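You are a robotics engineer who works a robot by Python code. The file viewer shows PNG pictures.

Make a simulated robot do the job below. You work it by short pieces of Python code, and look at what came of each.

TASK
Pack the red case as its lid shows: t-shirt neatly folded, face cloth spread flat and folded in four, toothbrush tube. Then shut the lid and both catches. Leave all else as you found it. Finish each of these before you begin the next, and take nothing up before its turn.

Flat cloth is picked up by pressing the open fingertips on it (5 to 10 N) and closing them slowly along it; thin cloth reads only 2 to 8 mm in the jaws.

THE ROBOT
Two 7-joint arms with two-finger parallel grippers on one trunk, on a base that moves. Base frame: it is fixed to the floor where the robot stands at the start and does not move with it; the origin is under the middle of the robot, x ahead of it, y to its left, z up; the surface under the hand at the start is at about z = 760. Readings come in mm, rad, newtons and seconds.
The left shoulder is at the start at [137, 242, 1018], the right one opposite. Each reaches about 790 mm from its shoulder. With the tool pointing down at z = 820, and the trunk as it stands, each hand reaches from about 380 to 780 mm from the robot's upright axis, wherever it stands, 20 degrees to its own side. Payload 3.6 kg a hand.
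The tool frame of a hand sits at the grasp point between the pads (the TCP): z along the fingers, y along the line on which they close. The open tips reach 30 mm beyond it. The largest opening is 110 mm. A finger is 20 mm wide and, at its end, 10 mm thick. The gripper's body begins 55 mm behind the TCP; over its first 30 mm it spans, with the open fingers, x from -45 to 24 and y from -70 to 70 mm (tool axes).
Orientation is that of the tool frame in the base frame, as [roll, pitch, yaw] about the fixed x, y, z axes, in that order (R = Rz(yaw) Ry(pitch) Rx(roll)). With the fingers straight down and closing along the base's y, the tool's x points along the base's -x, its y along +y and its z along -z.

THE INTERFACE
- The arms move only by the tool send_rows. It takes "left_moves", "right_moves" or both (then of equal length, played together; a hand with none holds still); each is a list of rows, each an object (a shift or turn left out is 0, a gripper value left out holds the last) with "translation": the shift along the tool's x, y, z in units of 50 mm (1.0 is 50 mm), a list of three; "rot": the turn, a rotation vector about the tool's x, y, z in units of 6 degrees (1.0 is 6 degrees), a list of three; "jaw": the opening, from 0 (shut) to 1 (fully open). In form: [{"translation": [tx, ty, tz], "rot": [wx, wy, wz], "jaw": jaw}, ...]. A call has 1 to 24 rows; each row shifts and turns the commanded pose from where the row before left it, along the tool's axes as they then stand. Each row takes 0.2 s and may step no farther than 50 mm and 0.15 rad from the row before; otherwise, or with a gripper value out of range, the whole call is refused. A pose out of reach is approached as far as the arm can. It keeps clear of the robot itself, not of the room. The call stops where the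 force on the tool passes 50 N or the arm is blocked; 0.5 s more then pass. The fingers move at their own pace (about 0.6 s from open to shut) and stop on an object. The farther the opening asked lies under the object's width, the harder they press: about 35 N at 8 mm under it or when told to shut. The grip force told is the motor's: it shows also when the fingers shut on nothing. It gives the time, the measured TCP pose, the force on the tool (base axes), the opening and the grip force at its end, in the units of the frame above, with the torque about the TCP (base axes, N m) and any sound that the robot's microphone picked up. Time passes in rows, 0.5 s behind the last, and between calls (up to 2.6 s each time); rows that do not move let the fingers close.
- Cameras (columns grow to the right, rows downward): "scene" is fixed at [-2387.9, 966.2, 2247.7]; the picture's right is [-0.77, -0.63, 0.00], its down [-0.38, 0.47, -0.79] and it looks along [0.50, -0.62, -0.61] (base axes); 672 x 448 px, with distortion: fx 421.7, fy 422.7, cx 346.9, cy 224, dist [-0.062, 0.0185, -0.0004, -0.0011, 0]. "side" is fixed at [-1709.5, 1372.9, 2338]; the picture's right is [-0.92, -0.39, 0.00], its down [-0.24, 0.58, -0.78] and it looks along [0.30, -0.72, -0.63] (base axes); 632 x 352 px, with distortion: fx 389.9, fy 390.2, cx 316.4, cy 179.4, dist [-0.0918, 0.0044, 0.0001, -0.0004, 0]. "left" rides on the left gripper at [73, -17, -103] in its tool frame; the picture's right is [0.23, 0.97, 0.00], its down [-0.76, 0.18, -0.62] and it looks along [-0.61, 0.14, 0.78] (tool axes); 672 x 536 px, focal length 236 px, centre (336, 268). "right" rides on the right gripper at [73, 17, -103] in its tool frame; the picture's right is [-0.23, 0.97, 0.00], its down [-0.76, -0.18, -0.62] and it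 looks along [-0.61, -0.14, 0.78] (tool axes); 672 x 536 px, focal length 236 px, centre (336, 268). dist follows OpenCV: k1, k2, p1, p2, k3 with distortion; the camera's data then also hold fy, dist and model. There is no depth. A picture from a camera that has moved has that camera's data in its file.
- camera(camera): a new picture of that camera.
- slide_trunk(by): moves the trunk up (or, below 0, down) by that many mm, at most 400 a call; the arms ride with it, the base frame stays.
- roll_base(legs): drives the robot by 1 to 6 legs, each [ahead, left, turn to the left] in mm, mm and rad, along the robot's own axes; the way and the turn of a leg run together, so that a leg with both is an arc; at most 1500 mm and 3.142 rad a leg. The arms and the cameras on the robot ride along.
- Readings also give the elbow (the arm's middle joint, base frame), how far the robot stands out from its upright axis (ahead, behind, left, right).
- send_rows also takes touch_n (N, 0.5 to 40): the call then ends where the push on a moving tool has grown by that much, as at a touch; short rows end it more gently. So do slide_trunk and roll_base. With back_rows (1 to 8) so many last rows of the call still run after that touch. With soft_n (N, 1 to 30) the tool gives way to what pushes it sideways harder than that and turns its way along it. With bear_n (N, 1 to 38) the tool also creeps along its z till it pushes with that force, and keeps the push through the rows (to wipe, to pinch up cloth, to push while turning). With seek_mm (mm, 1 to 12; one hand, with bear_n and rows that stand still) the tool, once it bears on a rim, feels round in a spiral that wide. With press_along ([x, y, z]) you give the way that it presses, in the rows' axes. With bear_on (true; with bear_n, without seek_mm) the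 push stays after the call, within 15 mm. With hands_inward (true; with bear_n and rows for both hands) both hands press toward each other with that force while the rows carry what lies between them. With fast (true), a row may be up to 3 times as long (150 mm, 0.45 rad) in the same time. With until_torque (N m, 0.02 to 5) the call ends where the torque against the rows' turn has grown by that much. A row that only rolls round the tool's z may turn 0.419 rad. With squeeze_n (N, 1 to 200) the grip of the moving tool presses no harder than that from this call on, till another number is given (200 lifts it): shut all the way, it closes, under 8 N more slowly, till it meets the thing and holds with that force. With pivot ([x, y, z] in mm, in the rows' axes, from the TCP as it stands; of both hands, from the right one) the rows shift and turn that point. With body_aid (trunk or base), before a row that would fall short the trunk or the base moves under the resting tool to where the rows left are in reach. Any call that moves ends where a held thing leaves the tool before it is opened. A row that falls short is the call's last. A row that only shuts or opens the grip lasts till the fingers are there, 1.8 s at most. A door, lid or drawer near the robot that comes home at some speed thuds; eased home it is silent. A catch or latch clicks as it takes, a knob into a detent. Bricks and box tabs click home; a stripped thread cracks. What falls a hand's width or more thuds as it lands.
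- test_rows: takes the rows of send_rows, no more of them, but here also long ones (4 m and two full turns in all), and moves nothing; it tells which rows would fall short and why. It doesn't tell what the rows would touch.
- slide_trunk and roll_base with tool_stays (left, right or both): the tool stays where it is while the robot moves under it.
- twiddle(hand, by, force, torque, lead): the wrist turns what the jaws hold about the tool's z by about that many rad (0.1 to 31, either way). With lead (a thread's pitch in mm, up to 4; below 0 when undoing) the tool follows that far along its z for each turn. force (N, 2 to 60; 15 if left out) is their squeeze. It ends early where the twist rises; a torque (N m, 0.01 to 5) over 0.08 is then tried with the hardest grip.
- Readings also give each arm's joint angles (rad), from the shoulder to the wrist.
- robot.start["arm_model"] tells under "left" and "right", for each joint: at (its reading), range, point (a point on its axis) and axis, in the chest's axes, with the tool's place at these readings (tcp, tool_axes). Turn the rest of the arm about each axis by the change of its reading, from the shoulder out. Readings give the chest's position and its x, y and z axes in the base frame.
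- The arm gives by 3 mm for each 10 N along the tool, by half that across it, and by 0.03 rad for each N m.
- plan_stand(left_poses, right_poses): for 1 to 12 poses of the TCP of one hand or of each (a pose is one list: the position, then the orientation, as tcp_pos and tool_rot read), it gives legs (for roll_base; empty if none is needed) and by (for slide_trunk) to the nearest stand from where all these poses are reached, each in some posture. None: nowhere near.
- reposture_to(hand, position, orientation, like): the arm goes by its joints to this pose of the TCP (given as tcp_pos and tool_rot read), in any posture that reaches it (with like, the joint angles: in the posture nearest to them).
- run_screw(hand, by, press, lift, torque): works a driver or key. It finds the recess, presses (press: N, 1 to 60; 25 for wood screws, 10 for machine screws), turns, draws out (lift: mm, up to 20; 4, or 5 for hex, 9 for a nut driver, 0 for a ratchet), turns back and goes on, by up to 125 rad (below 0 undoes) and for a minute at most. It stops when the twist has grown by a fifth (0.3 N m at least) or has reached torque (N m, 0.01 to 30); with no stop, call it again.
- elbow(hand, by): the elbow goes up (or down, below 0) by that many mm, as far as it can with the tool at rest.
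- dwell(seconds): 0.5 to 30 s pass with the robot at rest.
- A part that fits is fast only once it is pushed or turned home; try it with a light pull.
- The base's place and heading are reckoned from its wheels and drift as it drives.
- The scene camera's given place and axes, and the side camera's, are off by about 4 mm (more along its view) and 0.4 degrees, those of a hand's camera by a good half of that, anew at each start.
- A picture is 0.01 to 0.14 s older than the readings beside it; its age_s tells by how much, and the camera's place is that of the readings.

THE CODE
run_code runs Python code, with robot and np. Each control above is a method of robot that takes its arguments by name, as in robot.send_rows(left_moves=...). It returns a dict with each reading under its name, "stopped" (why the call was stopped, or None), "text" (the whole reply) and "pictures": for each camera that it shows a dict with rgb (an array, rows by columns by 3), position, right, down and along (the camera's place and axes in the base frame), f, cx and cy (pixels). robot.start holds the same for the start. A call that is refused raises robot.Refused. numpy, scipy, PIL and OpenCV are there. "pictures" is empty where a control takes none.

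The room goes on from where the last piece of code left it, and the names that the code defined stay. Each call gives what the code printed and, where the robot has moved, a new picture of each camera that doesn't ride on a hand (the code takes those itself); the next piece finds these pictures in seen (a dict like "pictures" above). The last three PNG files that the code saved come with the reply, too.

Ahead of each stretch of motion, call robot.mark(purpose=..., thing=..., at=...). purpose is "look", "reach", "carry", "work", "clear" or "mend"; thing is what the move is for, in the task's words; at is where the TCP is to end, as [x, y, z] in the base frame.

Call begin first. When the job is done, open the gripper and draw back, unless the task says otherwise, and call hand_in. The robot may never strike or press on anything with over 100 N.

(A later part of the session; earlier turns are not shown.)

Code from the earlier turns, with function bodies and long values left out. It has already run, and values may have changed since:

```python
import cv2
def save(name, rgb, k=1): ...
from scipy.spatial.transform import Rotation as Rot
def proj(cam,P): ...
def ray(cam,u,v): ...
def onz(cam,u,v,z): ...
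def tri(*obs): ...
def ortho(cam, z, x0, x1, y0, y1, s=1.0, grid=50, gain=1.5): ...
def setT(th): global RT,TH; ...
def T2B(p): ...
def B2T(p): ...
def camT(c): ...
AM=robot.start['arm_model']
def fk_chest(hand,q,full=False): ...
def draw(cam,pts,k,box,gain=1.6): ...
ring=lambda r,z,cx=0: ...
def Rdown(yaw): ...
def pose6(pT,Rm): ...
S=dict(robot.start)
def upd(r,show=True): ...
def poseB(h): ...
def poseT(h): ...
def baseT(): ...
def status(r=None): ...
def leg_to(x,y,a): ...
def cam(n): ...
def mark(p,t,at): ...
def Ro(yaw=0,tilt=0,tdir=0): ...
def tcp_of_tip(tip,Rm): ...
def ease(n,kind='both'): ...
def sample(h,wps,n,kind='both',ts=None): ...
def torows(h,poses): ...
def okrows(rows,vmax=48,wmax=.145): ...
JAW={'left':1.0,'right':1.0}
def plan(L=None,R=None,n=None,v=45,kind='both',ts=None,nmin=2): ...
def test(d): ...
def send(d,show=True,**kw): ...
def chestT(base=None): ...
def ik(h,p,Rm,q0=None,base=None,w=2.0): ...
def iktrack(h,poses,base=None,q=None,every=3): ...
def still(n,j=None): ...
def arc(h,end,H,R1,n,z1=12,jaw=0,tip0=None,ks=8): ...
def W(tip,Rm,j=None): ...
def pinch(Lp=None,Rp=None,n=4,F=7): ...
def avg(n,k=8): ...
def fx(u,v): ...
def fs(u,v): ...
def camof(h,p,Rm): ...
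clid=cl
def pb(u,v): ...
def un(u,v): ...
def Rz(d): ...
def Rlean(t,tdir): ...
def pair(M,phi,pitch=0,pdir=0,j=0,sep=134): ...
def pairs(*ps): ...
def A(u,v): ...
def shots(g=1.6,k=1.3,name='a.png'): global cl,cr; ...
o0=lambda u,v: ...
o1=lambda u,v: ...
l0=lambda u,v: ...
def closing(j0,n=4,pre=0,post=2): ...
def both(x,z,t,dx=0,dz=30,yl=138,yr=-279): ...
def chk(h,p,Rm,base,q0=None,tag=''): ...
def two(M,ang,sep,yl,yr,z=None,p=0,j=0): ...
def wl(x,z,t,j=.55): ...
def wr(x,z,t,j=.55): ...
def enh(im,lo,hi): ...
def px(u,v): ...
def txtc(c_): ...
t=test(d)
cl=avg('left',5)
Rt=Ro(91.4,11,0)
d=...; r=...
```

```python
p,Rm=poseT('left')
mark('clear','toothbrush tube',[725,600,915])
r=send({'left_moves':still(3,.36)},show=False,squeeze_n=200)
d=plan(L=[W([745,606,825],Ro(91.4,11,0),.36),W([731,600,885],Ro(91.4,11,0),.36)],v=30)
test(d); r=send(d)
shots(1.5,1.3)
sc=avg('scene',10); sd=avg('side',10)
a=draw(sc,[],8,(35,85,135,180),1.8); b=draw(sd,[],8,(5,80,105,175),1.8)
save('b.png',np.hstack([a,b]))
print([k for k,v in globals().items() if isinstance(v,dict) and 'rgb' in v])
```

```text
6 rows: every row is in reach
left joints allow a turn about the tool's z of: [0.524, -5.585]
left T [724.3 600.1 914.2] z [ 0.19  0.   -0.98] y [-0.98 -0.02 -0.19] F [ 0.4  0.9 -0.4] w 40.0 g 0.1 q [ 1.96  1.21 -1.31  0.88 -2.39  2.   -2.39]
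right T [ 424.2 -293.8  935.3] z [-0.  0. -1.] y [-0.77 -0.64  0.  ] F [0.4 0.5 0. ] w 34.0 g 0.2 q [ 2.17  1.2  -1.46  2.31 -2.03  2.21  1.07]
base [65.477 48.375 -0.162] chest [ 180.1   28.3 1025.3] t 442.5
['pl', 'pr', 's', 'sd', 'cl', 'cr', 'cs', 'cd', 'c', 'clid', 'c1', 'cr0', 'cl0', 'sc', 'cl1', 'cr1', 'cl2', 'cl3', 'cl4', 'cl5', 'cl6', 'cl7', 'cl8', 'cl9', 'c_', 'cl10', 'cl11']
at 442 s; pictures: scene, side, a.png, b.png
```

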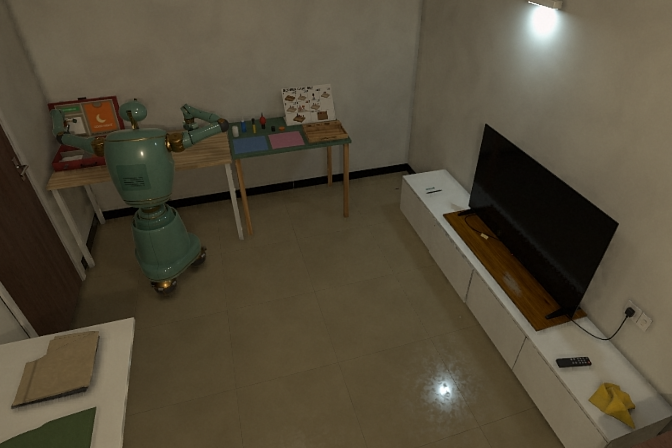

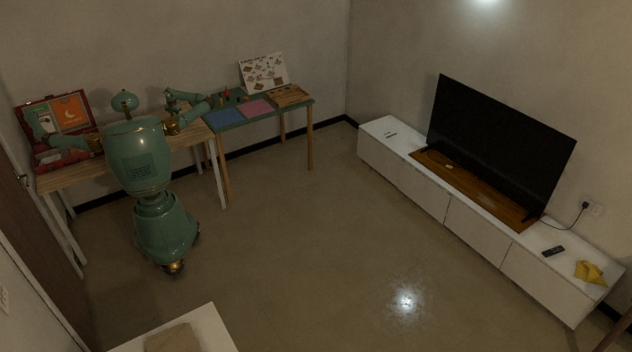

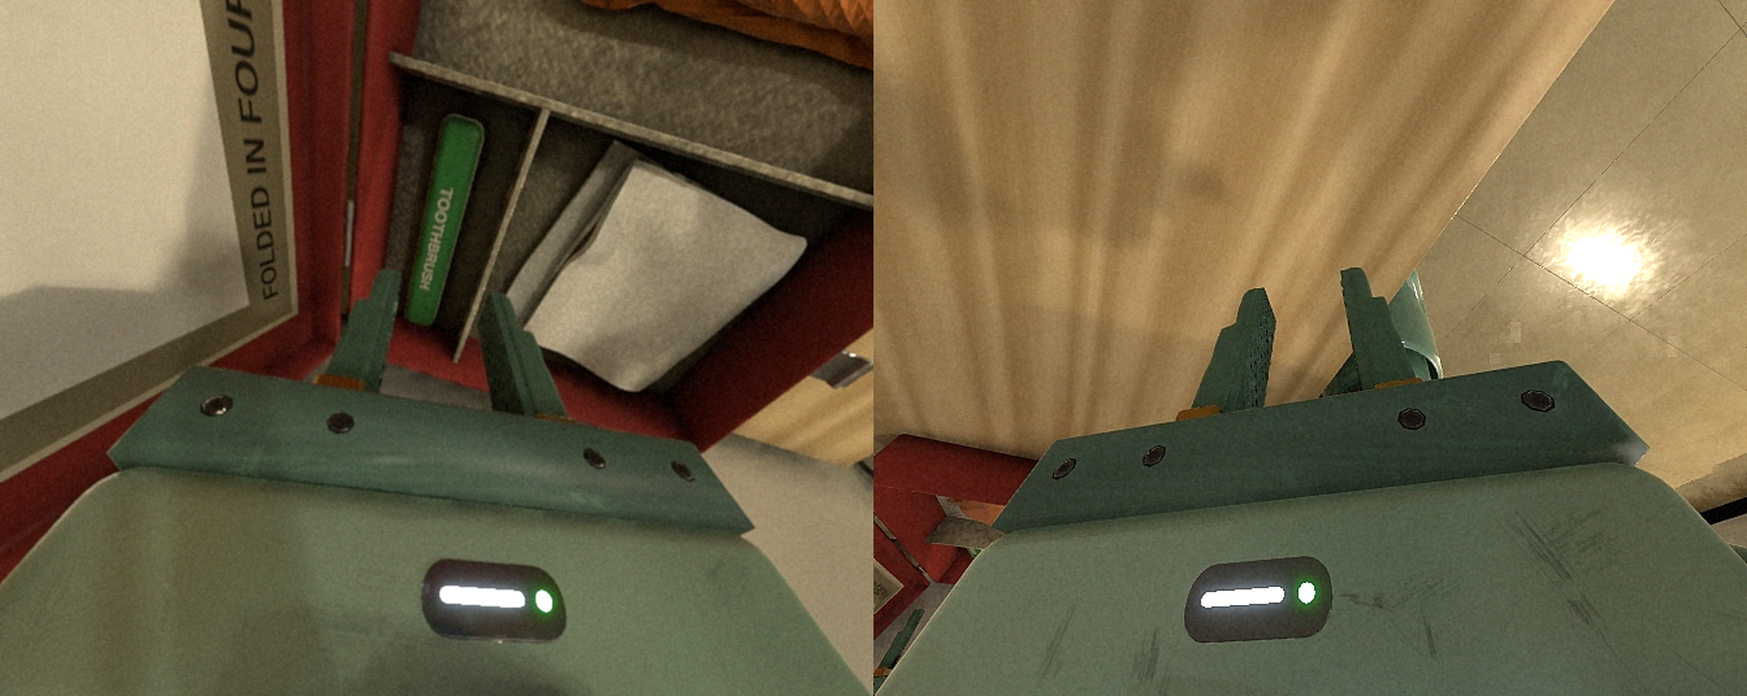

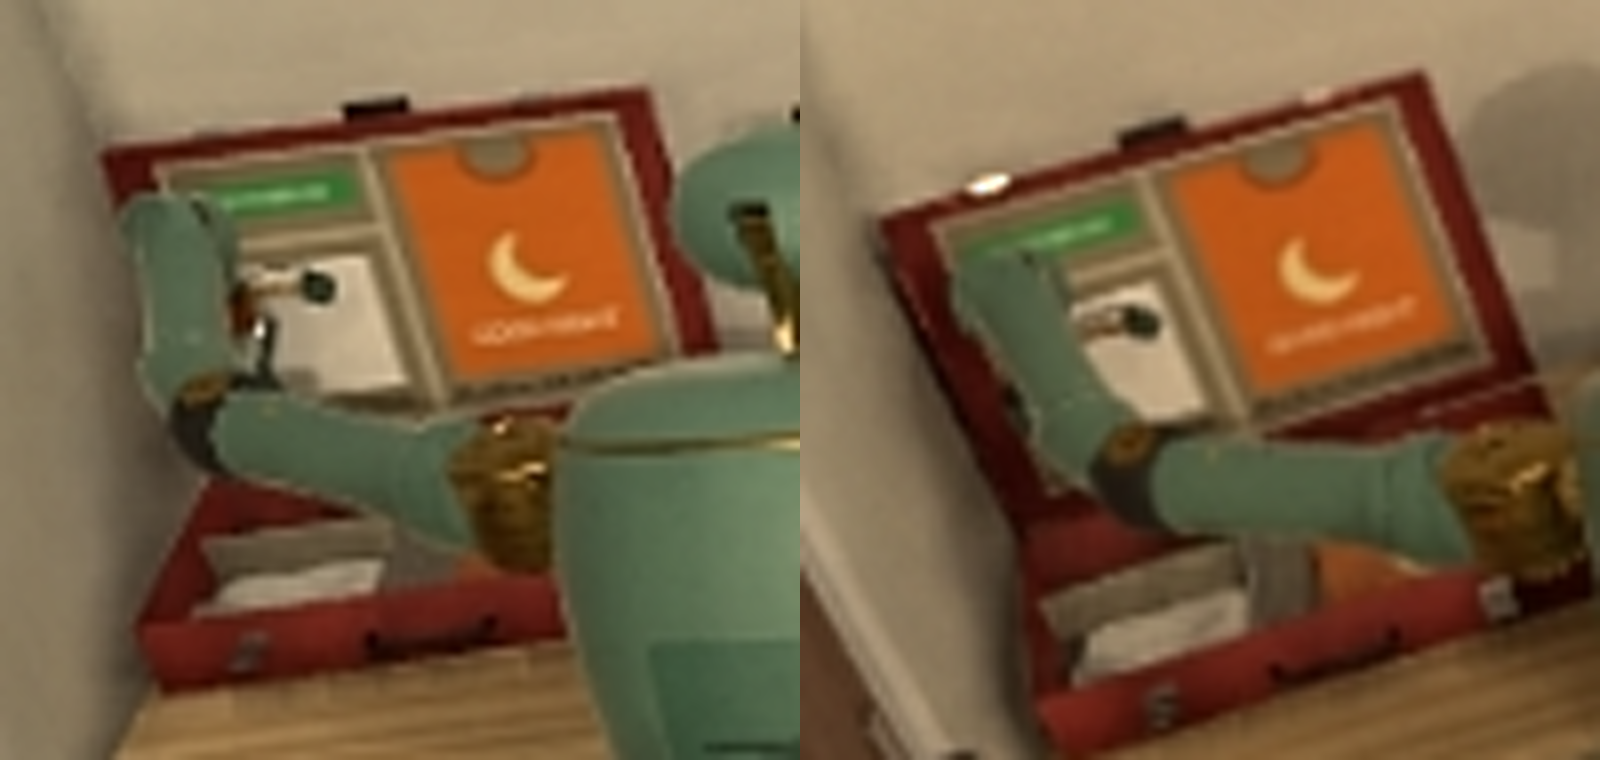

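```python
P=np.array([860,470,1140.])
ims=[]
for k in ['pl','pr','s','cs','cd','c','clid','c1','cr0','cl0','cl1','cr1','cl2','cl3','cl4','cl5','cl6','cl7','cl8','cl9','c_','cl10','cl11']:
    c_1=globals()[k]
    try:
        uv=proj(c_1,P); print(k,c_1['rgb'].shape,np.round(c_1['position']),np.round(uv))
    except Exception as e: print(k,e)
save('a.png',np.clip(clid['rgb']*1.6,0,255).astype(np.uint8),2)
print(tri((sc,35+377/8,85+103/8),(sd,5+(1152-800)/8,80+127/8)))
print(tri((sc,35+650/8,85+88/8),(sd,5+(1423-800)/8,80+70/8)))
print(tri((sc,35+100/8,85+148/8),(sd,5+(875-800)/8,80+217/8)))
```

```text
pl (536, 672, 3) [ 320.  100. 1117.] [492. 589.]
pr (536, 672, 3) [ 317. -116. 1120.] [1037.  585.]
s (448, 672, 3) [-2388.   966.  2248.] [  3. 130.]
cs (448, 672, 3) [-2525.  -512.  2248.] [ 81. 100.]
cd (352, 632, 3) [-2183.   201.  2338.] [45. 98.]
c (536, 672, 3) [ 706.  513. 1104.] [728. 336.]
clid (536, 672, 3) [566. 171. 971.] [282. 381.]
c1 (536, 672, 3) [6.390e+02 1.000e+00 1.054e+03] [-31. 542.]
cr0 (536, 672, 3) [ 629. -142. 1047.] [nan nan]
cl0 (536, 672, 3) [ 648.   35. 1025.] [nan nan]
cl1 (536, 672, 3) [ 722.  513. 1100.] [721. 350.]
cr1 (536, 672, 3) [ 736.  359. 1132.] [nan nan]
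cl2 (536, 672, 3) [ 602. -115.  982.] [nan nan]
cl3 (536, 672, 3) [ 620.  537. 1009.] [nan nan]
cl4 (536, 672, 3) [639. 564. 945.] [nan nan]
cl5 (536, 672, 3) [ 634.  553. 1009.] [nan nan]
cl6 (536, 672, 3) [438. 500. 955.] [nan nan]
cl7 (536, 672, 3) [439. 501. 955.] [nan nan]
cl8 (536, 672, 3) [439. 501. 903.] [nan nan]
cl9 (536, 672, 3) [ 508.  486. 1013.] [nan nan]
c_ (536, 672, 3) [ 508.  486. 1013.] [nan nan]
cl10 (536, 672, 3) [443. 483. 938.] [nan nan]
cl11 (536, 672, 3) [741. 532. 980.] [nan nan]
(array([ 758.91656953,  430.40101055, 1186.99378168]), [1.1594288612768178, 1.1594288612768446])
(array([ 772.70259179,  209.13041696, 1167.6188713 ]), [1.2895342568425667, 1.2895342568424208])
(array([ 746.2564095 ,  655.87705471, 1180.79095882]), [1.5525262088665748, 1.5525262088669036])
at 442 s; pictures: a.png
```

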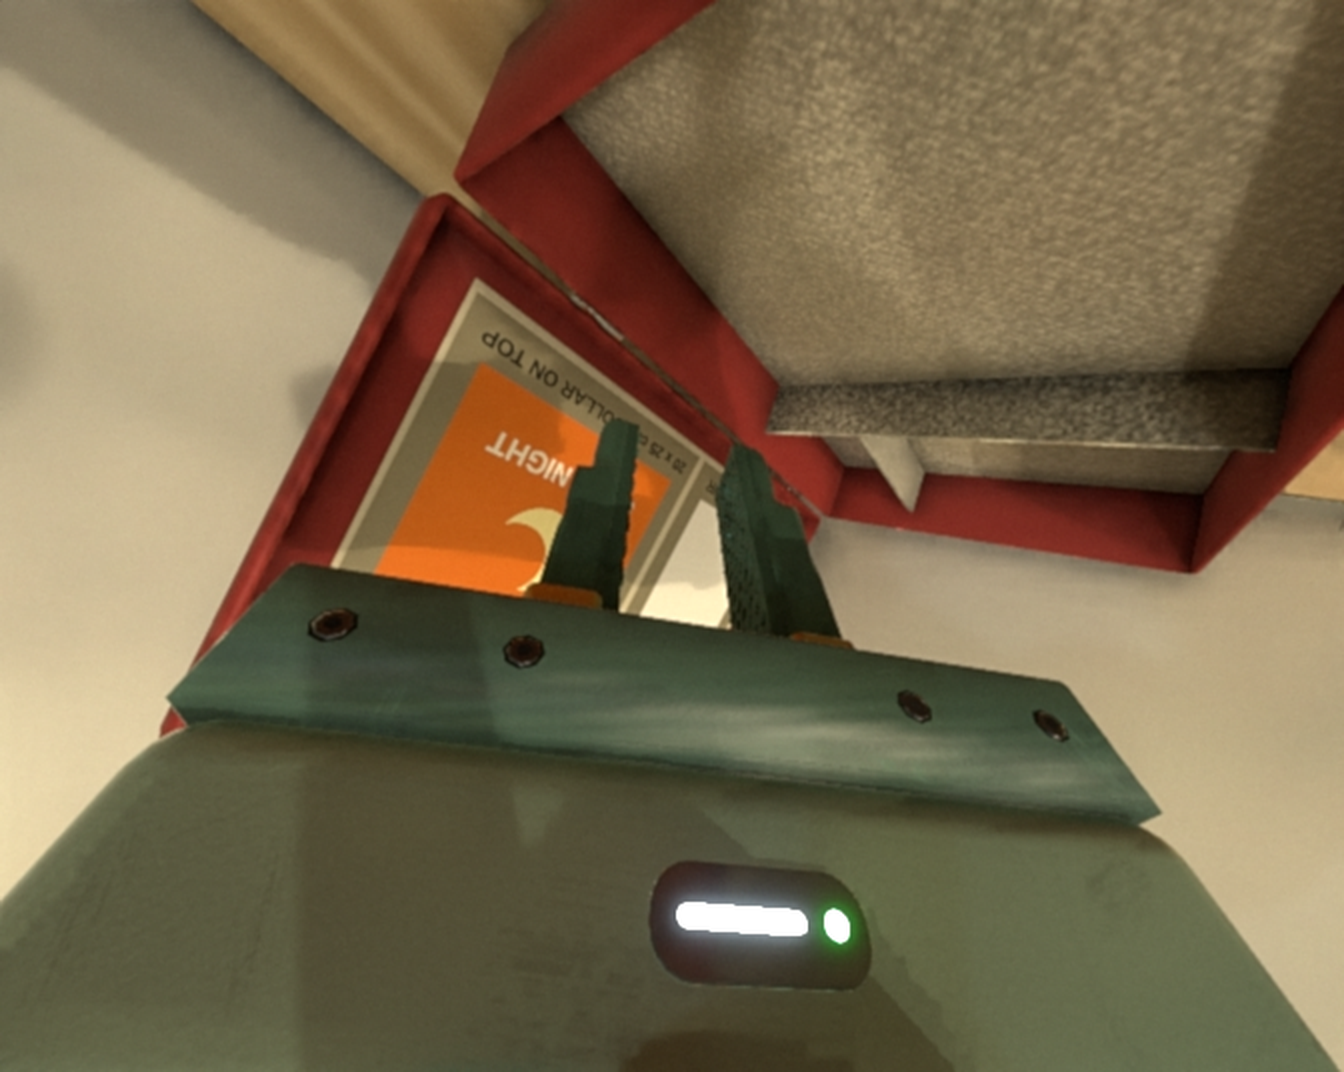

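```python
print([l for l in robot.start['text'].split('\n') if 'chest' in l or 'trunk' in l])
print(np.round(AM['left']['range'],2))
q=np.array(S['left_joint angles']); print(np.round(ik('left',*poseT('left'),q)[3]))
# lid top edge from fixed cameras, on planes
for nm,c_1,pts in (('sc',sc,[(35+377/8,85+103/8),(35+650/8,85+88/8),(35+100/8,85+148/8),(35+343/8,85+103/8),(35+409/8,85+97/8)]),('sd',sd,[(5+352/8,80+127/8),(5+623/8,80+70/8),(5+75/8,80+217/8),(5+316/8,80+130/8),(5+386/8,80+116/8)])):
    for u,v in pts: print(nm,np.round(onz(c_1,u,v,1130)),np.round(onz(c_1,u,v,1150)))
```

```text
['trunk travel left (down, up): [-138.0, 625.0]', 'chest position: [118.6, 0.1, 1024.5]', 'chest axes: [[0.9445, 0.0, -0.3286], [0.0, 1.0, 0.0], [0.3286, 0.0, 0.9445]]']
[[-1.15  2.97]
 [-0.4   2.57]
 [-2.57  2.57]
 [ 0.03  2.51]
 [-2.86  2.86]
 [-2.86  2.86]
 [-3.    3.  ]]
[[ 226.  197. 1019.]
 [ 237.  264. 1019.]
 [ 285.  345. 1021.]
 [ 418.  519. 1034.]
 [ 502.  564. 1052.]
 [ 688.  600. 1101.]
 [ 699.  600. 1047.]]
sc [ 932.  480. 1130.] [ 870.  463. 1150.]
sc [ 883.  234. 1130.] [ 822.  220. 1150.]
sc [ 897.  710. 1130.] [ 836.  689. 1150.]
sc [ 943.  512. 1130.] [ 881.  494. 1150.]
sc [ 938.  454. 1130.] [ 876.  436. 1150.]
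sd [ 908.  442. 1130.] [ 857.  438. 1150.]
sd [ 871.  209. 1130.] [ 821.  209. 1150.]
sd [ 879.  676. 1130.] [ 828.  668. 1150.]
sd [ 923.  472. 1130.] [ 872.  467. 1150.]
sd [ 912.  412. 1130.] [ 861.  409. 1150.]
at 442 s; pictures: none, as the robot has not moved
```

```python
def shoulder(h,base,dz=0):
    c,C=chestT(base); q=np.array(S[h+'_joint angles'])
    return C@fk_chest(h,q,True)[2][1]+c+[0,0,dz]
def wr(tip,Rm): return np.array(tip,float)-220*Rm[:,2]
def Rf(t,az=1.4): return Rot.from_euler('z',az,degrees=True).as_matrix()@Ro(180,t,0)
PL={'open':([880,467,1145],Rf(75)),'closed':([487,460,842],Rf(55)),'lc0':([455,608,788],Rf(55)),'lc1':([485,608,845],Rf(55)),'rc0':([455,325,788],Rf(55)),'rc1':([485,325,845],Rf(55))}
PR={'press':([570,450,857],Ro(180+50,30,50)),'rc0':([455,325,788],Rf(55,15)),'rc1':([485,325,845],Rf(55,15))}
b0=baseT()
for base in [b0,(60,48,0),(20,48,0),(20,100,0),(50,80,np.radians(10)),(60,48,np.radians(15)),(0,150,0)]:
  for dz in (0,100):
    print(np.round(base,2),dz,'L',np.round(shoulder('left',base,dz)),{k:int(np.linalg.norm(wr(*v)-shoulder('left',base,dz))) for k,v in PL.items()},'R',{k:int(np.linalg.norm(wr(*v)-shoulder('right',base,dz))) for k,v in PR.items()})
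```

```text
[65.48 48.37 -0.16] 0 L [ 237.  264. 1019.] {'open': 507, 'closed': 210, 'lc0': 357, 'lc1': 349, 'rc0': 124, 'rc1': 100} R {'press': 672, 'rc0': 517, 'rc1': 516}
[65.48 48.37 -0.16] 100 L [ 237.  264. 1119.] {'open': 480, 'closed': 253, 'lc0': 398, 'lc1': 376, 'rc0': 215, 'rc1': 172} R {'press': 675, 'rc0': 546, 'rc1': 535}
[60 48  0] 0 L [ 195.  288. 1019.] {'open': 535, 'closed': 207, 'lc0': 341, 'lc1': 337, 'rc0': 135, 'rc1': 124} R {'press': 638, 'rc0': 492, 'rc1': 489}
[60 48  0] 100 L [ 195.  288. 1119.] {'open': 510, 'closed': 251, 'lc0': 384, 'lc1': 365, 'rc0': 222, 'rc1': 187} R {'press': 642, 'rc0': 523, 'rc1': 509}
[20 48  0] 0 L [ 155.  288. 1019.] {'open': 571, 'closed': 231, 'lc0': 353, 'lc1': 352, 'rc0': 162, 'rc1': 160} R {'press': 659, 'rc0': 501, 'rc1': 500}
[20 48  0] 100 L [ 155.  288. 1119.] {'open': 547, 'closed': 271, 'lc0': 394, 'lc1': 379, 'rc0': 239, 'rc1': 213} R {'press': 662, 'rc0': 531, 'rc1': 520}
[ 20 100   0] 0 L [ 155.  340. 1019.] {'open': 557, 'closed': 197, 'lc0': 307, 'lc1': 306, 'rc0': 160, 'rc1': 158} R {'press': 615, 'rc0': 452, 'rc1': 452}
[ 20 100   0] 100 L [ 155.  340. 1119.] {'open': 533, 'closed': 243, 'lc0': 354, 'lc1': 337, 'rc0': 238, 'rc1': 211} R {'press': 618, 'rc0': 485, 'rc1': 473}
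[50.   80.    0.17] 0 L [ 141.  340. 1019.] {'open': 570, 'closed': 208, 'lc0': 313, 'lc1': 313, 'rc0': 171, 'rc1': 171} R {'press': 572, 'rc0': 431, 'rc1': 426}
[50.   80.    0.17] 100 L [ 141.  340. 1119.] {'open': 546, 'closed': 252, 'lc0': 359, 'lc1': 343, 'rc0': 245, 'rc1': 221} R {'press': 576, 'rc0': 465, 'rc1': 448}
[60.   48.    0.26] 0 L [ 128.  315. 1019.] {'open': 588, 'closed': 233, 'lc0': 340, 'lc1': 341, 'rc0': 180, 'rc1': 183} R {'press': 574, 'rc0': 443, 'rc1': 436}
[60.   48.    0.26] 100 L [ 128.  315. 1119.] {'open': 565, 'closed': 272, 'lc0': 383, 'lc1': 369, 'rc0': 252, 'rc1': 230} R {'press': 577, 'rc0': 477, 'rc1': 458}
[  0 150   0] 0 L [ 135.  390. 1019.] {'open': 567, 'closed': 190, 'lc0': 275, 'lc1': 276, 'rc0': 188, 'rc1': 189} R {'press': 586, 'rc0': 412, 'rc1': 414}
[  0 150   0] 100 L [ 135.  390. 1119.] {'open': 543, 'closed': 237, 'lc0': 327, 'lc1': 310, 'rc0': 257, 'rc1': 235} R {'press': 590, 'rc0': 448, 'rc1': 437}
at 442 s; pictures: none, as the robot has not moved
```

```python
q=None
for k,(tip,Rm) in {'mid':([720,540,1030],Rot.from_matrix([poseT('left')[1],Rf(70)]).mean().as_matrix()),'pre':([770,467,1165],Rf(70)),'open':([880,467,1145],Rf(70)),'70':([700,465,1135],Rf(58)),'45':([580,462,1060],Rf(45)),'20':([505,460,950],Rf(30)),'closed':([487,460,838],Rf(20))}.items():
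    q=chk('left',tcp_of_tip(tip,Rm),Rm,None,q,k)
Rmid=Rot.from_matrix([poseT('left')[1],Rf(70)]).mean().as_matrix()
d=plan(L=[W([725,540,1030],Rmid,.6),W([770,467,1165],Rf(70),.78)],v=45)
test(d)
```

```text
mid left [ 701.  546. 1052.] err 0 0.00 [ 1.92  1.48 -0.99  1.38 -2.05  1.75 -1.31] margin 0.82 elbow [ 338.  560. 1036.]
pre left [ 742.  466. 1175.] err 0 0.00 [ 2.11  1.39 -1.05  1.7  -2.39  1.4   0.06] margin 0.47 elbow [ 363.  549. 1050.]
open left [ 852.  466. 1155.] err 0 0.00 [ 2.1   1.12 -1.15  1.26 -2.35  1.16 -0.  ] margin 0.51 elbow [ 435.  504. 1062.]
70 left [ 675.  464. 1151.] err 0 0.00 [ 2.35  1.49 -1.22  1.84 -2.35  1.72 -0.05] margin 0.51 elbow [ 331.  561. 1051.]
45 left [ 559.  461. 1081.] err 0 0.00 [ 2.16  1.78 -1.01  2.16 -2.22  1.96 -0.1 ] margin 0.35 elbow [ 244.  577. 1023.]
20 left [490. 460. 976.] err 0 0.00 [ 2.11  2.06 -1.19  2.38 -2.1   1.92 -0.1 ] margin 0.13 elbow [ 165.  568. 1004.]
closed left [477. 460. 866.] err 0 0.00 [ 1.86  2.14 -1.43  2.44 -2.11  1.56  0.05] margin 0.07 elbow [ 142.  562. 1030.]
18 rows: every row is in reach
at 442 s; pictures: scene, side
```

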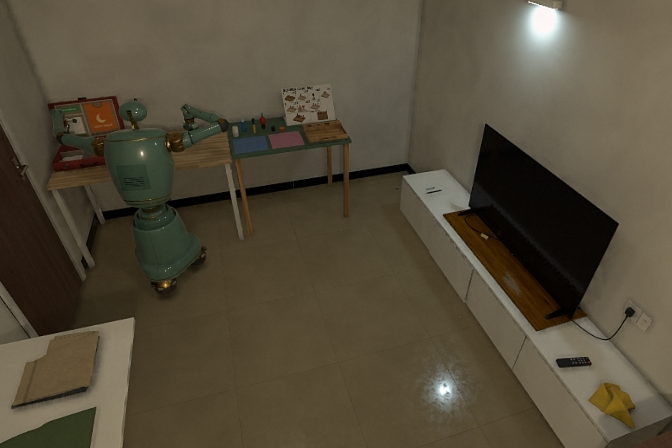

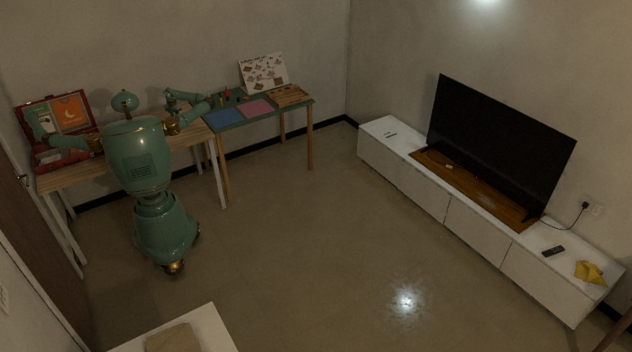

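```python
mark('reach','lid',tcp_of_tip([770,467,1165],Rf(70)))
r=send(d)
print(B2T(S['left_elbow']))
cA=avg('left',6)
save('a.png',np.clip(cA['rgb']*1.4,0,255).astype(np.uint8),2)
```

```text
left joints allow a turn about the tool's z of: [3.142, -3.316]
left T [ 741.3  467.4 1176.9] z [ 0.94  0.02 -0.34] y [ 0.03 -1.    0.01] F [ 0.8  2.8 -0.9] w 86.0 g 0.1 q [ 1.94  1.36 -0.84  1.7  -2.43  1.44  0.02]
right T [ 424.1 -294.   935.3] z [-0.  0. -1.] y [-0.77 -0.64  0.  ] F [-0.1  0.5  0. ] w 34.0 g 0.1 q [ 2.17  1.2  -1.46  2.31 -2.03  2.21  1.07]
base [65.477 48.375 -0.162] chest [ 180.    28.1 1025.3] t 446.5
[ 369.63742486  546.73739962 1041.1       ]
at 446 s; pictures: scene, side, a.png
```

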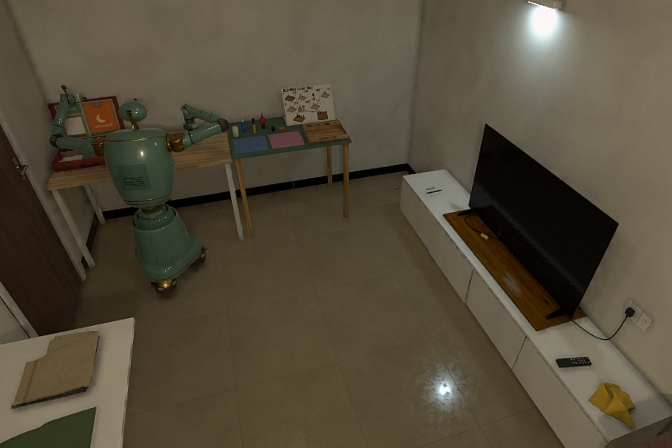

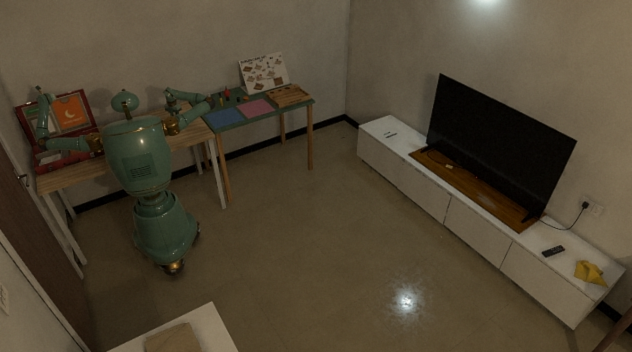

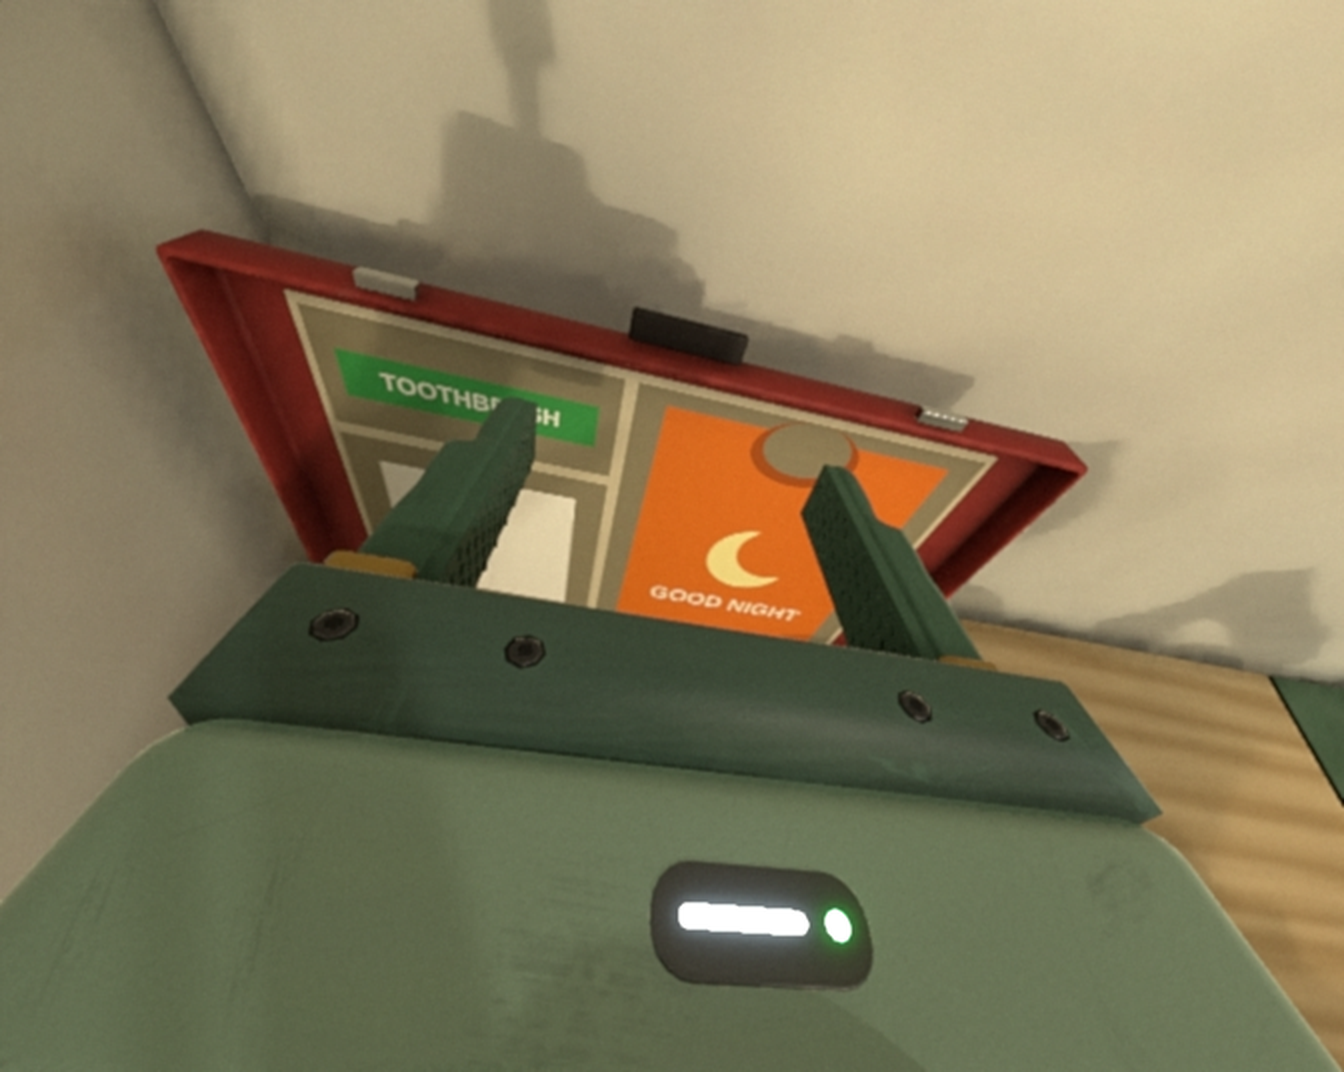

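```python
im=cA['rgb'][135:205,295:395]
a=cv2.resize(np.clip((im/255.)**0.55*300,0,255).astype(np.uint8),None,fx=12,fy=12,interpolation=cv2.INTER_CUBIC)
save('a.png',a)
im=cA['rgb'][100:170,65:220]; b=cv2.resize(np.clip((im/255.)**0.6*300,0,255).astype(np.uint8),None,fx=8,fy=8,interpolation=cv2.INTER_CUBIC)
im=cA['rgb'][190:260,400:555]; c_2=cv2.resize(np.clip((im/255.)**0.6*300,0,255).astype(np.uint8),None,fx=8,fy=8,interpolation=cv2.INTER_CUBIC)
save('b.png',np.vstack([b,c_2]))
print(np.round(cA['position']))
for z in (1110,1120,1130,1140):
    L_=onz(cA,157/2,248/2,z); R_=onz(cA,1088/2,469/2,z)
    print(z,np.round(L_),np.round(R_),np.linalg.norm(L_-R_).round(), 'r',np.hypot((L_[0]+R_[0])/2-802,z-832).round())
```

```text
[ 669.  483. 1281.]
1110 [ 878.  718. 1110.] [ 892.  195. 1110.] 523.0 r 290.0
1120 [ 866.  704. 1120.] [ 879.  212. 1120.] 492.0 r 297.0
1130 [ 854.  691. 1130.] [ 866.  229. 1130.] 462.0 r 304.0
1140 [ 842.  677. 1140.] [ 853.  246. 1140.] 431.0 r 311.0
at 446 s; pictures: a.png, b.png
```

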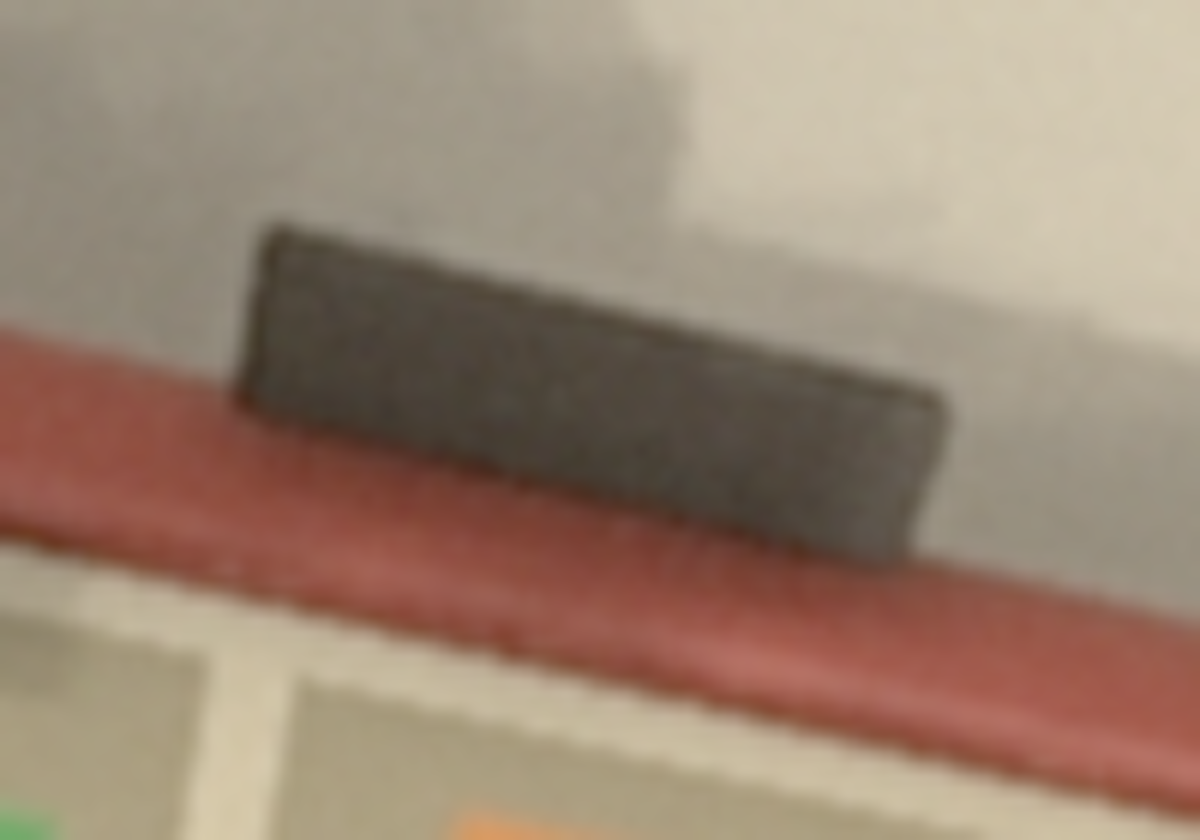

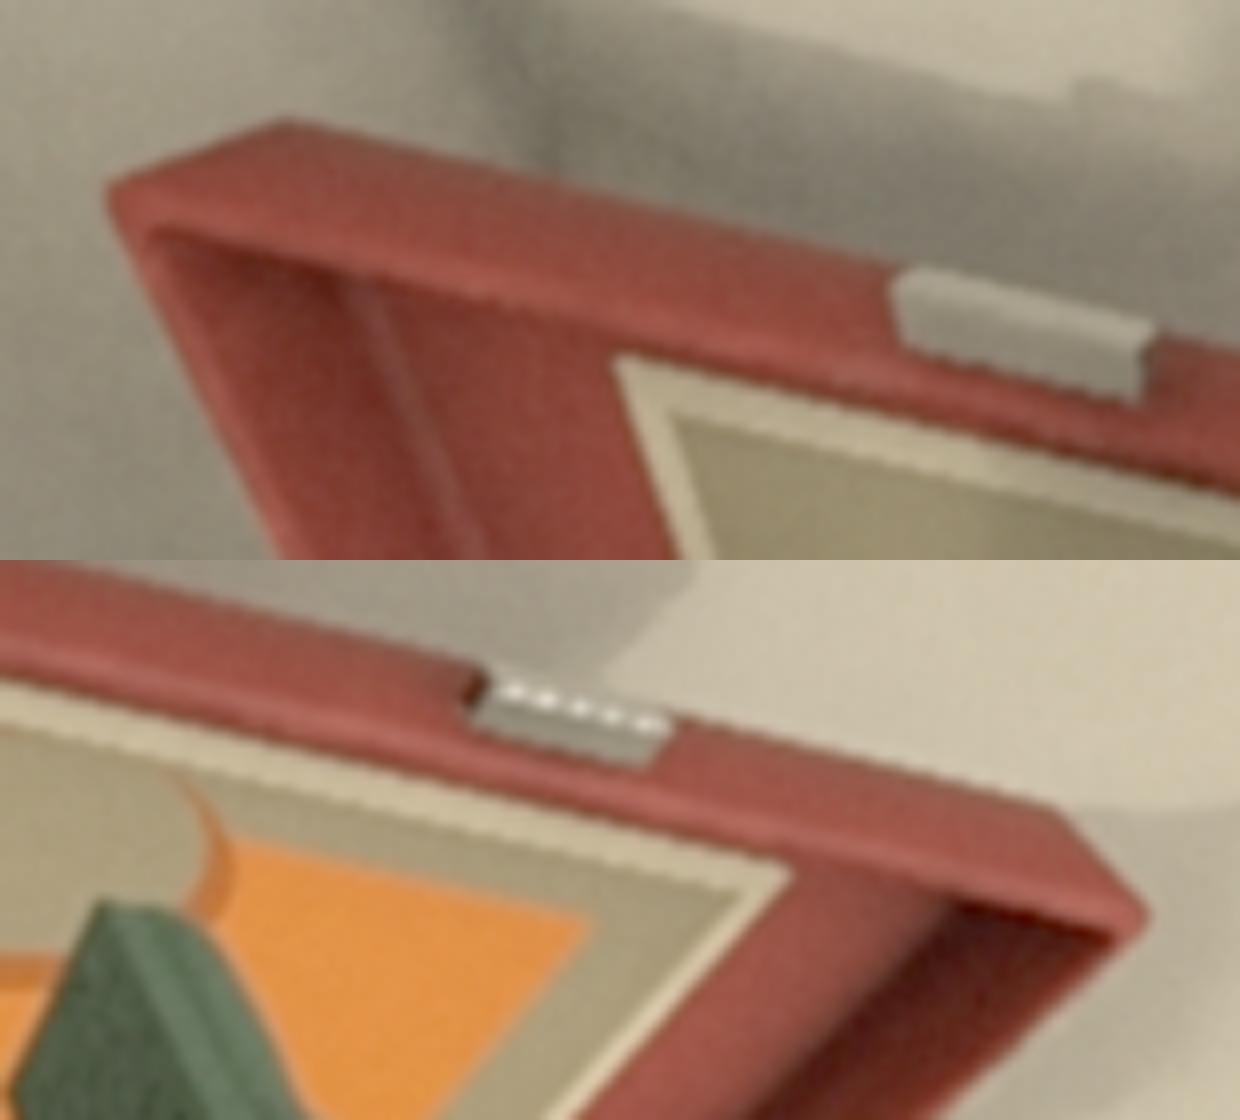

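```python
ca=np.radians(1.4); ey=np.array([-np.sin(ca),np.cos(ca),0]); ex=np.array([np.cos(ca),np.sin(ca),0]); ez=np.array([0,0,1.])
H0=np.array([802,460,832.])
def lidax(th):
    th=np.radians(th); er=-np.cos(th)*ex+np.sin(th)*ez; en=np.sin(th)*ex+np.cos(th)*ez; return er,en
def onpl(c,u,v,P0,n):
    d_=ray(c,u,v); return c['position']+d_*((P0-c['position'])@n)/(d_@n)
def tolid(P,th): er,en=lidax(th); D=P-H0; return np.round([D@er,D@ey,D@en],1)
for th in (101,102,103):
    er,en=lidax(th)
    Lc=onpl(cA,65+107/8,100+188/8,H0,en); Rc=onpl(cA,400+1150/8,190+(912-560)/8,H0,en)
    print(th,'rim corners',tolid(Lc,th),tolid(Rc,th),np.linalg.norm(Lc-Rc).round())
    r0=(tolid(Lc,th)[0]+tolid(Rc,th)[0])/2+1
    Pw=H0+r0*er
    print('  back corners',tolid(onpl(cA,65+288/8,100+118/8,Pw,er),th),tolid(onpl(cA,400+1052/8,190+(805-560)/8,Pw,er),th))
    b1=onpl(cA,295+236/12,135+408/12,Pw,er); b2=onpl(cA,295+905/12,135+572/12,Pw,er)
    print('  tab base',tolid(b1,th),tolid(b2,th))
    t1=onpl(cA,295+260/12,135+255/12,b1,en); t2=onpl(cA,295+950/12,135+420/12,b1,en)
    print('  tab top',tolid(t1,th),tolid(t2,th), 'far top',tolid(onpl(cA,295+275/12,135+222/12,t1,er),th))
    s1=onpl(cA,65+903/8,100+345/8,Pw,er); s2=onpl(cA,65+1142/8,100+403/8,Pw,er); s3=onpl(cA,400+468/8,190+(722-560)/8,Pw,er); s4=onpl(cA,400+648/8,190+(768-560)/8,Pw,er)
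    print('  strikes',[tolid(s_,th) for s_ in (s1,s2,s3,s4)],'top',tolid(onpl(cA,65+890/8,100+287/8,s1,en),th))
```

```text
101 rim corners [303.8 229.4   0. ] [ 304.5 -230.9   -0. ] 460.0
  back corners [305.1 226.4  22.8] [ 305.1 -228.9   23.6]
  tab base [305.1  30.8  19.4] [305.1 -28.5  19.5]
  tab top [318.   30.9  19.4] [318.9 -27.6  19.4] far top [318.   30.3  26.5]
  strikes [array([305.1, 153.3,   4.7]), array([305.2, 127.9,   4.7]), array([ 305.1, -126.5,    6. ]), array([ 305.1, -153.4,    5.3])] top [311.3 153.2   4.7]
102 rim corners [301.1 234.3   0. ] [ 301.9 -237.2    0. ] 472.0
  back corners [302.5 232.   24.3] [ 302.5 -236.1   25.1]
  tab base [302.5  30.9  20.7] [302.5 -30.   20.7]
  tab top [315.6  31.1  20.7] [316.5 -29.2  20.7] far top [315.6  30.4  28.2]
  strikes [array([302.5, 156.5,   5. ]), array([302.5, 130.5,   4.9]), array([ 302.5, -130.4,    6.3]), array([ 302.5, -158. ,    5.6])] top [308.8 156.5   5. ]
103 rim corners [298.5 239.2   0. ] [ 299.3 -243.4   -0. ] 483.0
  back corners [299.9 237.9  26. ] [ 299.9 -243.6   26.9]
  tab base [299.9  31.   22.2] [299.9 -31.6  22.3]
  tab top [313.3  31.2  22.2] [314.2 -30.8  22.2] far top [313.3  30.6  30.4]
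  strikes [array([299.9, 159.8,   5.5]), array([299.9, 133.1,   5.4]), array([ 299.9, -134.3,    6.9]), array([ 299.9, -162.6,    6.1])] top [306.3 159.8   5.5]
at 446 s; pictures: none, as the robot has not moved
```

```python
RW=302.5; NT=24.0
def lidpose(th,tilt,a=5.5,b=4.5,rho=8.5,yy=0.):
    er,en=lidax(th); Rm=Rf(tilt)
    Pp=H0+(RW+rho)*er+NT*en+yy*ey
    tip=Pp+a*Rm[:,2]+b*Rm[:,0]
    return tcp_of_tip(tip,Rm),Rm
print(Rf(70)[:,0])
for base in [(62,-35,np.radians(-4)),(60,-50,np.radians(-4)),(50,-35,np.radians(-9.3))]:
    print(base); q=None
    for th,t in [(102,68),(80,66),(60,66),(45,68),(30,72),(15,77),(0,83)]:
        q=chk('left',*lidpose(th,t),base,q,str(th))
    for k in ('lc0','lc1'): q=chk('left',tcp_of_tip(*PL[k]),PL[k][1],base,q,k)
    q=None
    for k,(tip,Rm) in {'rc0':([455,318,788],Rf(55,20)),'rc1':([488,318,845],Rf(55,20)),'press':([550,330,857],Rf(45,50))}.items(): q=chk('right',tcp_of_tip(tip,Rm),Rm,base,q,k)
```

```text
[0.34191805 0.0083563  0.93969262]
(62, -35, np.float64(-0.06981317007977318))
102 left [ 869.  462. 1145.] err 0 0.00 [ 2.03  0.82 -0.83  0.73 -2.35  1.16 -0.47] margin 0.51 elbow [ 453.  391. 1068.]
80 left [ 751.  459. 1157.] err 0 0.00 [ 1.94  1.22 -0.85  1.4  -2.34  1.39 -0.21] margin 0.53 elbow [ 361.  471. 1043.]
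60 left [ 647.  456. 1127.] err 0 0.00 [ 1.84  1.62 -0.88  1.84 -2.12  1.27 -0.  ] margin 0.67 elbow [ 244.  507. 1037.]
45 left [ 578.  455. 1082.] err 0 0.00 [ 1.89  1.95 -1.08  2.12 -1.97  0.99  0.14] margin 0.39 elbow [ 143.  500. 1034.]
30 left [ 523.  453. 1020.] err 0 0.00 [ 2.03  2.23 -1.4   2.33 -1.96  0.7   0.17] margin 0.18 elbow [  64.  470. 1002.]
15 left [485. 452. 946.] err 0 0.00 [ 2.08  2.45 -1.75  2.42 -2.02  0.34  0.15] margin 0.10 elbow [ 11. 431. 976.]
0 left [467. 452. 863.] err 0 0.00 [ 2.13  2.52 -2.14  2.33 -2.07 -0.06  0.09] margin 0.05 elbow [ -2. 413. 950.]
lc0 left [430. 607. 805.] err 0 0.00 [ 1.16  2.18 -1.75  1.77 -2.32 -0.51  1.03] margin 0.39 elbow [ 115.  476. 1119.]
lc1 left [460. 607. 862.] err 0 0.00 [ 0.97  2.24 -1.5   1.79 -2.35 -0.51  1.21] margin 0.33 elbow [ 133.  464. 1158.]
rc0 right [432. 310. 805.] err 127 0.32 [ 1.92 -0.38 -1.76  1.67 -2.84  1.44  1.34] margin 0.02 elbow [ 467. -164. 1017.]
rc1 right [465. 310. 862.] err 116 0.26 [ 2.   -0.38 -1.69  1.65 -2.84  1.49  1.28] margin 0.02 elbow [ 466. -164. 1042.]
press right [536. 314. 878.] err 68 0.11 [ 1.83 -0.38 -1.57  1.39 -2.59  1.14  0.68] margin 0.02 elbow [ 466. -164. 1000.]
(60, -50, np.float64(-0.06981317007977318))
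102 left [ 869.  462. 1145.] err 0 0.00 [ 2.08  0.79 -0.84  0.62 -2.31  1.14 -0.55] margin 0.55 elbow [ 454.  370. 1079.]
80 left [ 751.  459. 1157.] err 0 0.00 [ 1.96  1.22 -0.87  1.35 -2.3   1.37 -0.26] margin 0.56 elbow [ 358.  456. 1045.]
60 left [ 647.  456. 1127.] err 0 0.00 [ 1.89  1.62 -0.93  1.79 -2.09  1.26 -0.05] margin 0.72 elbow [ 241.  492. 1036.]
45 left [ 578.  455. 1082.] err 0 0.00 [ 1.94  1.94 -1.12  2.07 -1.94  0.99  0.07] margin 0.44 elbow [ 143.  486. 1029.]
30 left [ 523.  453. 1020.] err 0 0.00 [ 2.09  2.22 -1.43  2.28 -1.91  0.73  0.07] margin 0.23 elbow [ 66. 457. 992.]
15 left [485. 452. 946.] err 0 0.00 [ 2.05  2.44 -1.73  2.36 -1.87  0.3   0.03] margin 0.13 elbow [ 12. 419. 983.]
0 left [467. 452. 863.] err 0 0.00 [ 2.04  2.46 -2.11  2.28 -1.96 -0.17  0.08] margin 0.11 elbow [  5. 412. 974.]
lc0 left [430. 607. 805.] err 0 0.00 [ 1.11  2.15 -1.73  1.7  -2.28 -0.58  1.06] margin 0.42 elbow [ 126.  464. 1120.]
lc1 left [460. 607. 862.] err 0 0.00 [ 0.92  2.21 -1.49  1.72 -2.32 -0.57  1.23] margin 0.35 elbow [ 142.  453. 1157.]
rc0 right [432. 310. 805.] err 135 0.33 [ 1.9  -0.38 -1.76  1.65 -2.84  1.41  1.32] margin 0.02 elbow [ 465. -179. 1012.]
rc1 right [465. 310. 862.] err 125 0.28 [ 1.98 -0.38 -1.68  1.63 -2.84  1.46  1.27] margin 0.02 elbow [ 465. -179. 1037.]
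press right [536. 314. 878.] err 80 0.13 [ 1.83 -0.38 -1.57  1.38 -2.58  1.11  0.68] margin 0.02 elbow [ 464. -179.  998.]
(50, -35, np.float64(-0.16231562043547265))
102 left [ 869.  462. 1145.] err 0 0.00 [ 2.04  0.93 -0.82  0.74 -2.34  1.18 -0.51] margin 0.52 elbow [ 456.  383. 1067.]
80 left [ 751.  459. 1157.] err 0 0.00 [ 1.94  1.34 -0.85  1.39 -2.3   1.39 -0.25] margin 0.56 elbow [ 361.  460. 1042.]
60 left [ 647.  456. 1127.] err 0 0.00 [ 1.92  1.75 -0.95  1.82 -2.08  1.26 -0.05] margin 0.69 elbow [ 242.  493. 1036.]
45 left [ 578.  455. 1082.] err 0 0.00 [ 2.06  2.04 -1.18  2.09 -1.97  1.07  0.02] margin 0.42 elbow [ 152.  486. 1012.]
30 left [ 523.  453. 1020.] err 0 0.00 [ 2.44  2.32 -1.52  2.3  -2.03  1.05 -0.11] margin 0.22 elbow [ 99. 452. 923.]
15 left [485. 452. 946.] err 0 0.00 [ 1.82  2.54 -1.68  2.37 -1.9   0.08  0.23] margin 0.02 elbow [  16.  416. 1037.]
0 left [467. 452. 863.] err 0 0.00 [ 1.87  2.52 -2.09  2.28 -1.76 -0.34  0.01] margin 0.05 elbow [  19.  419. 1012.]
lc0 left [430. 607. 805.] err 0 0.00 [ 1.09  2.21 -1.84  1.7  -2.1  -0.66  0.96] margin 0.35 elbow [ 148.  463. 1133.]
lc1 left [460. 607. 862.] err 0 0.00 [ 0.91  2.28 -1.62  1.73 -2.13 -0.66  1.12] margin 0.28 elbow [ 164.  448. 1171.]
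rc0 right [432. 310. 805.] err 144 0.35 [ 1.86 -0.38 -1.74  1.66 -2.84  1.34  1.26] margin 0.02 elbow [ 441. -201. 1001.]
rc1 right [465. 310. 862.] err 136 0.29 [ 1.95 -0.38 -1.67  1.65 -2.84  1.39  1.23] margin 0.02 elbow [ 441. -201. 1029.]
press right [536. 314. 878.] err 99 0.15 [ 1.81 -0.38 -1.57  1.41 -2.55  1.04  0.64] margin 0.02 elbow [ 440. -201.  992.]
at 446 s; pictures: none, as the robot has not moved
```

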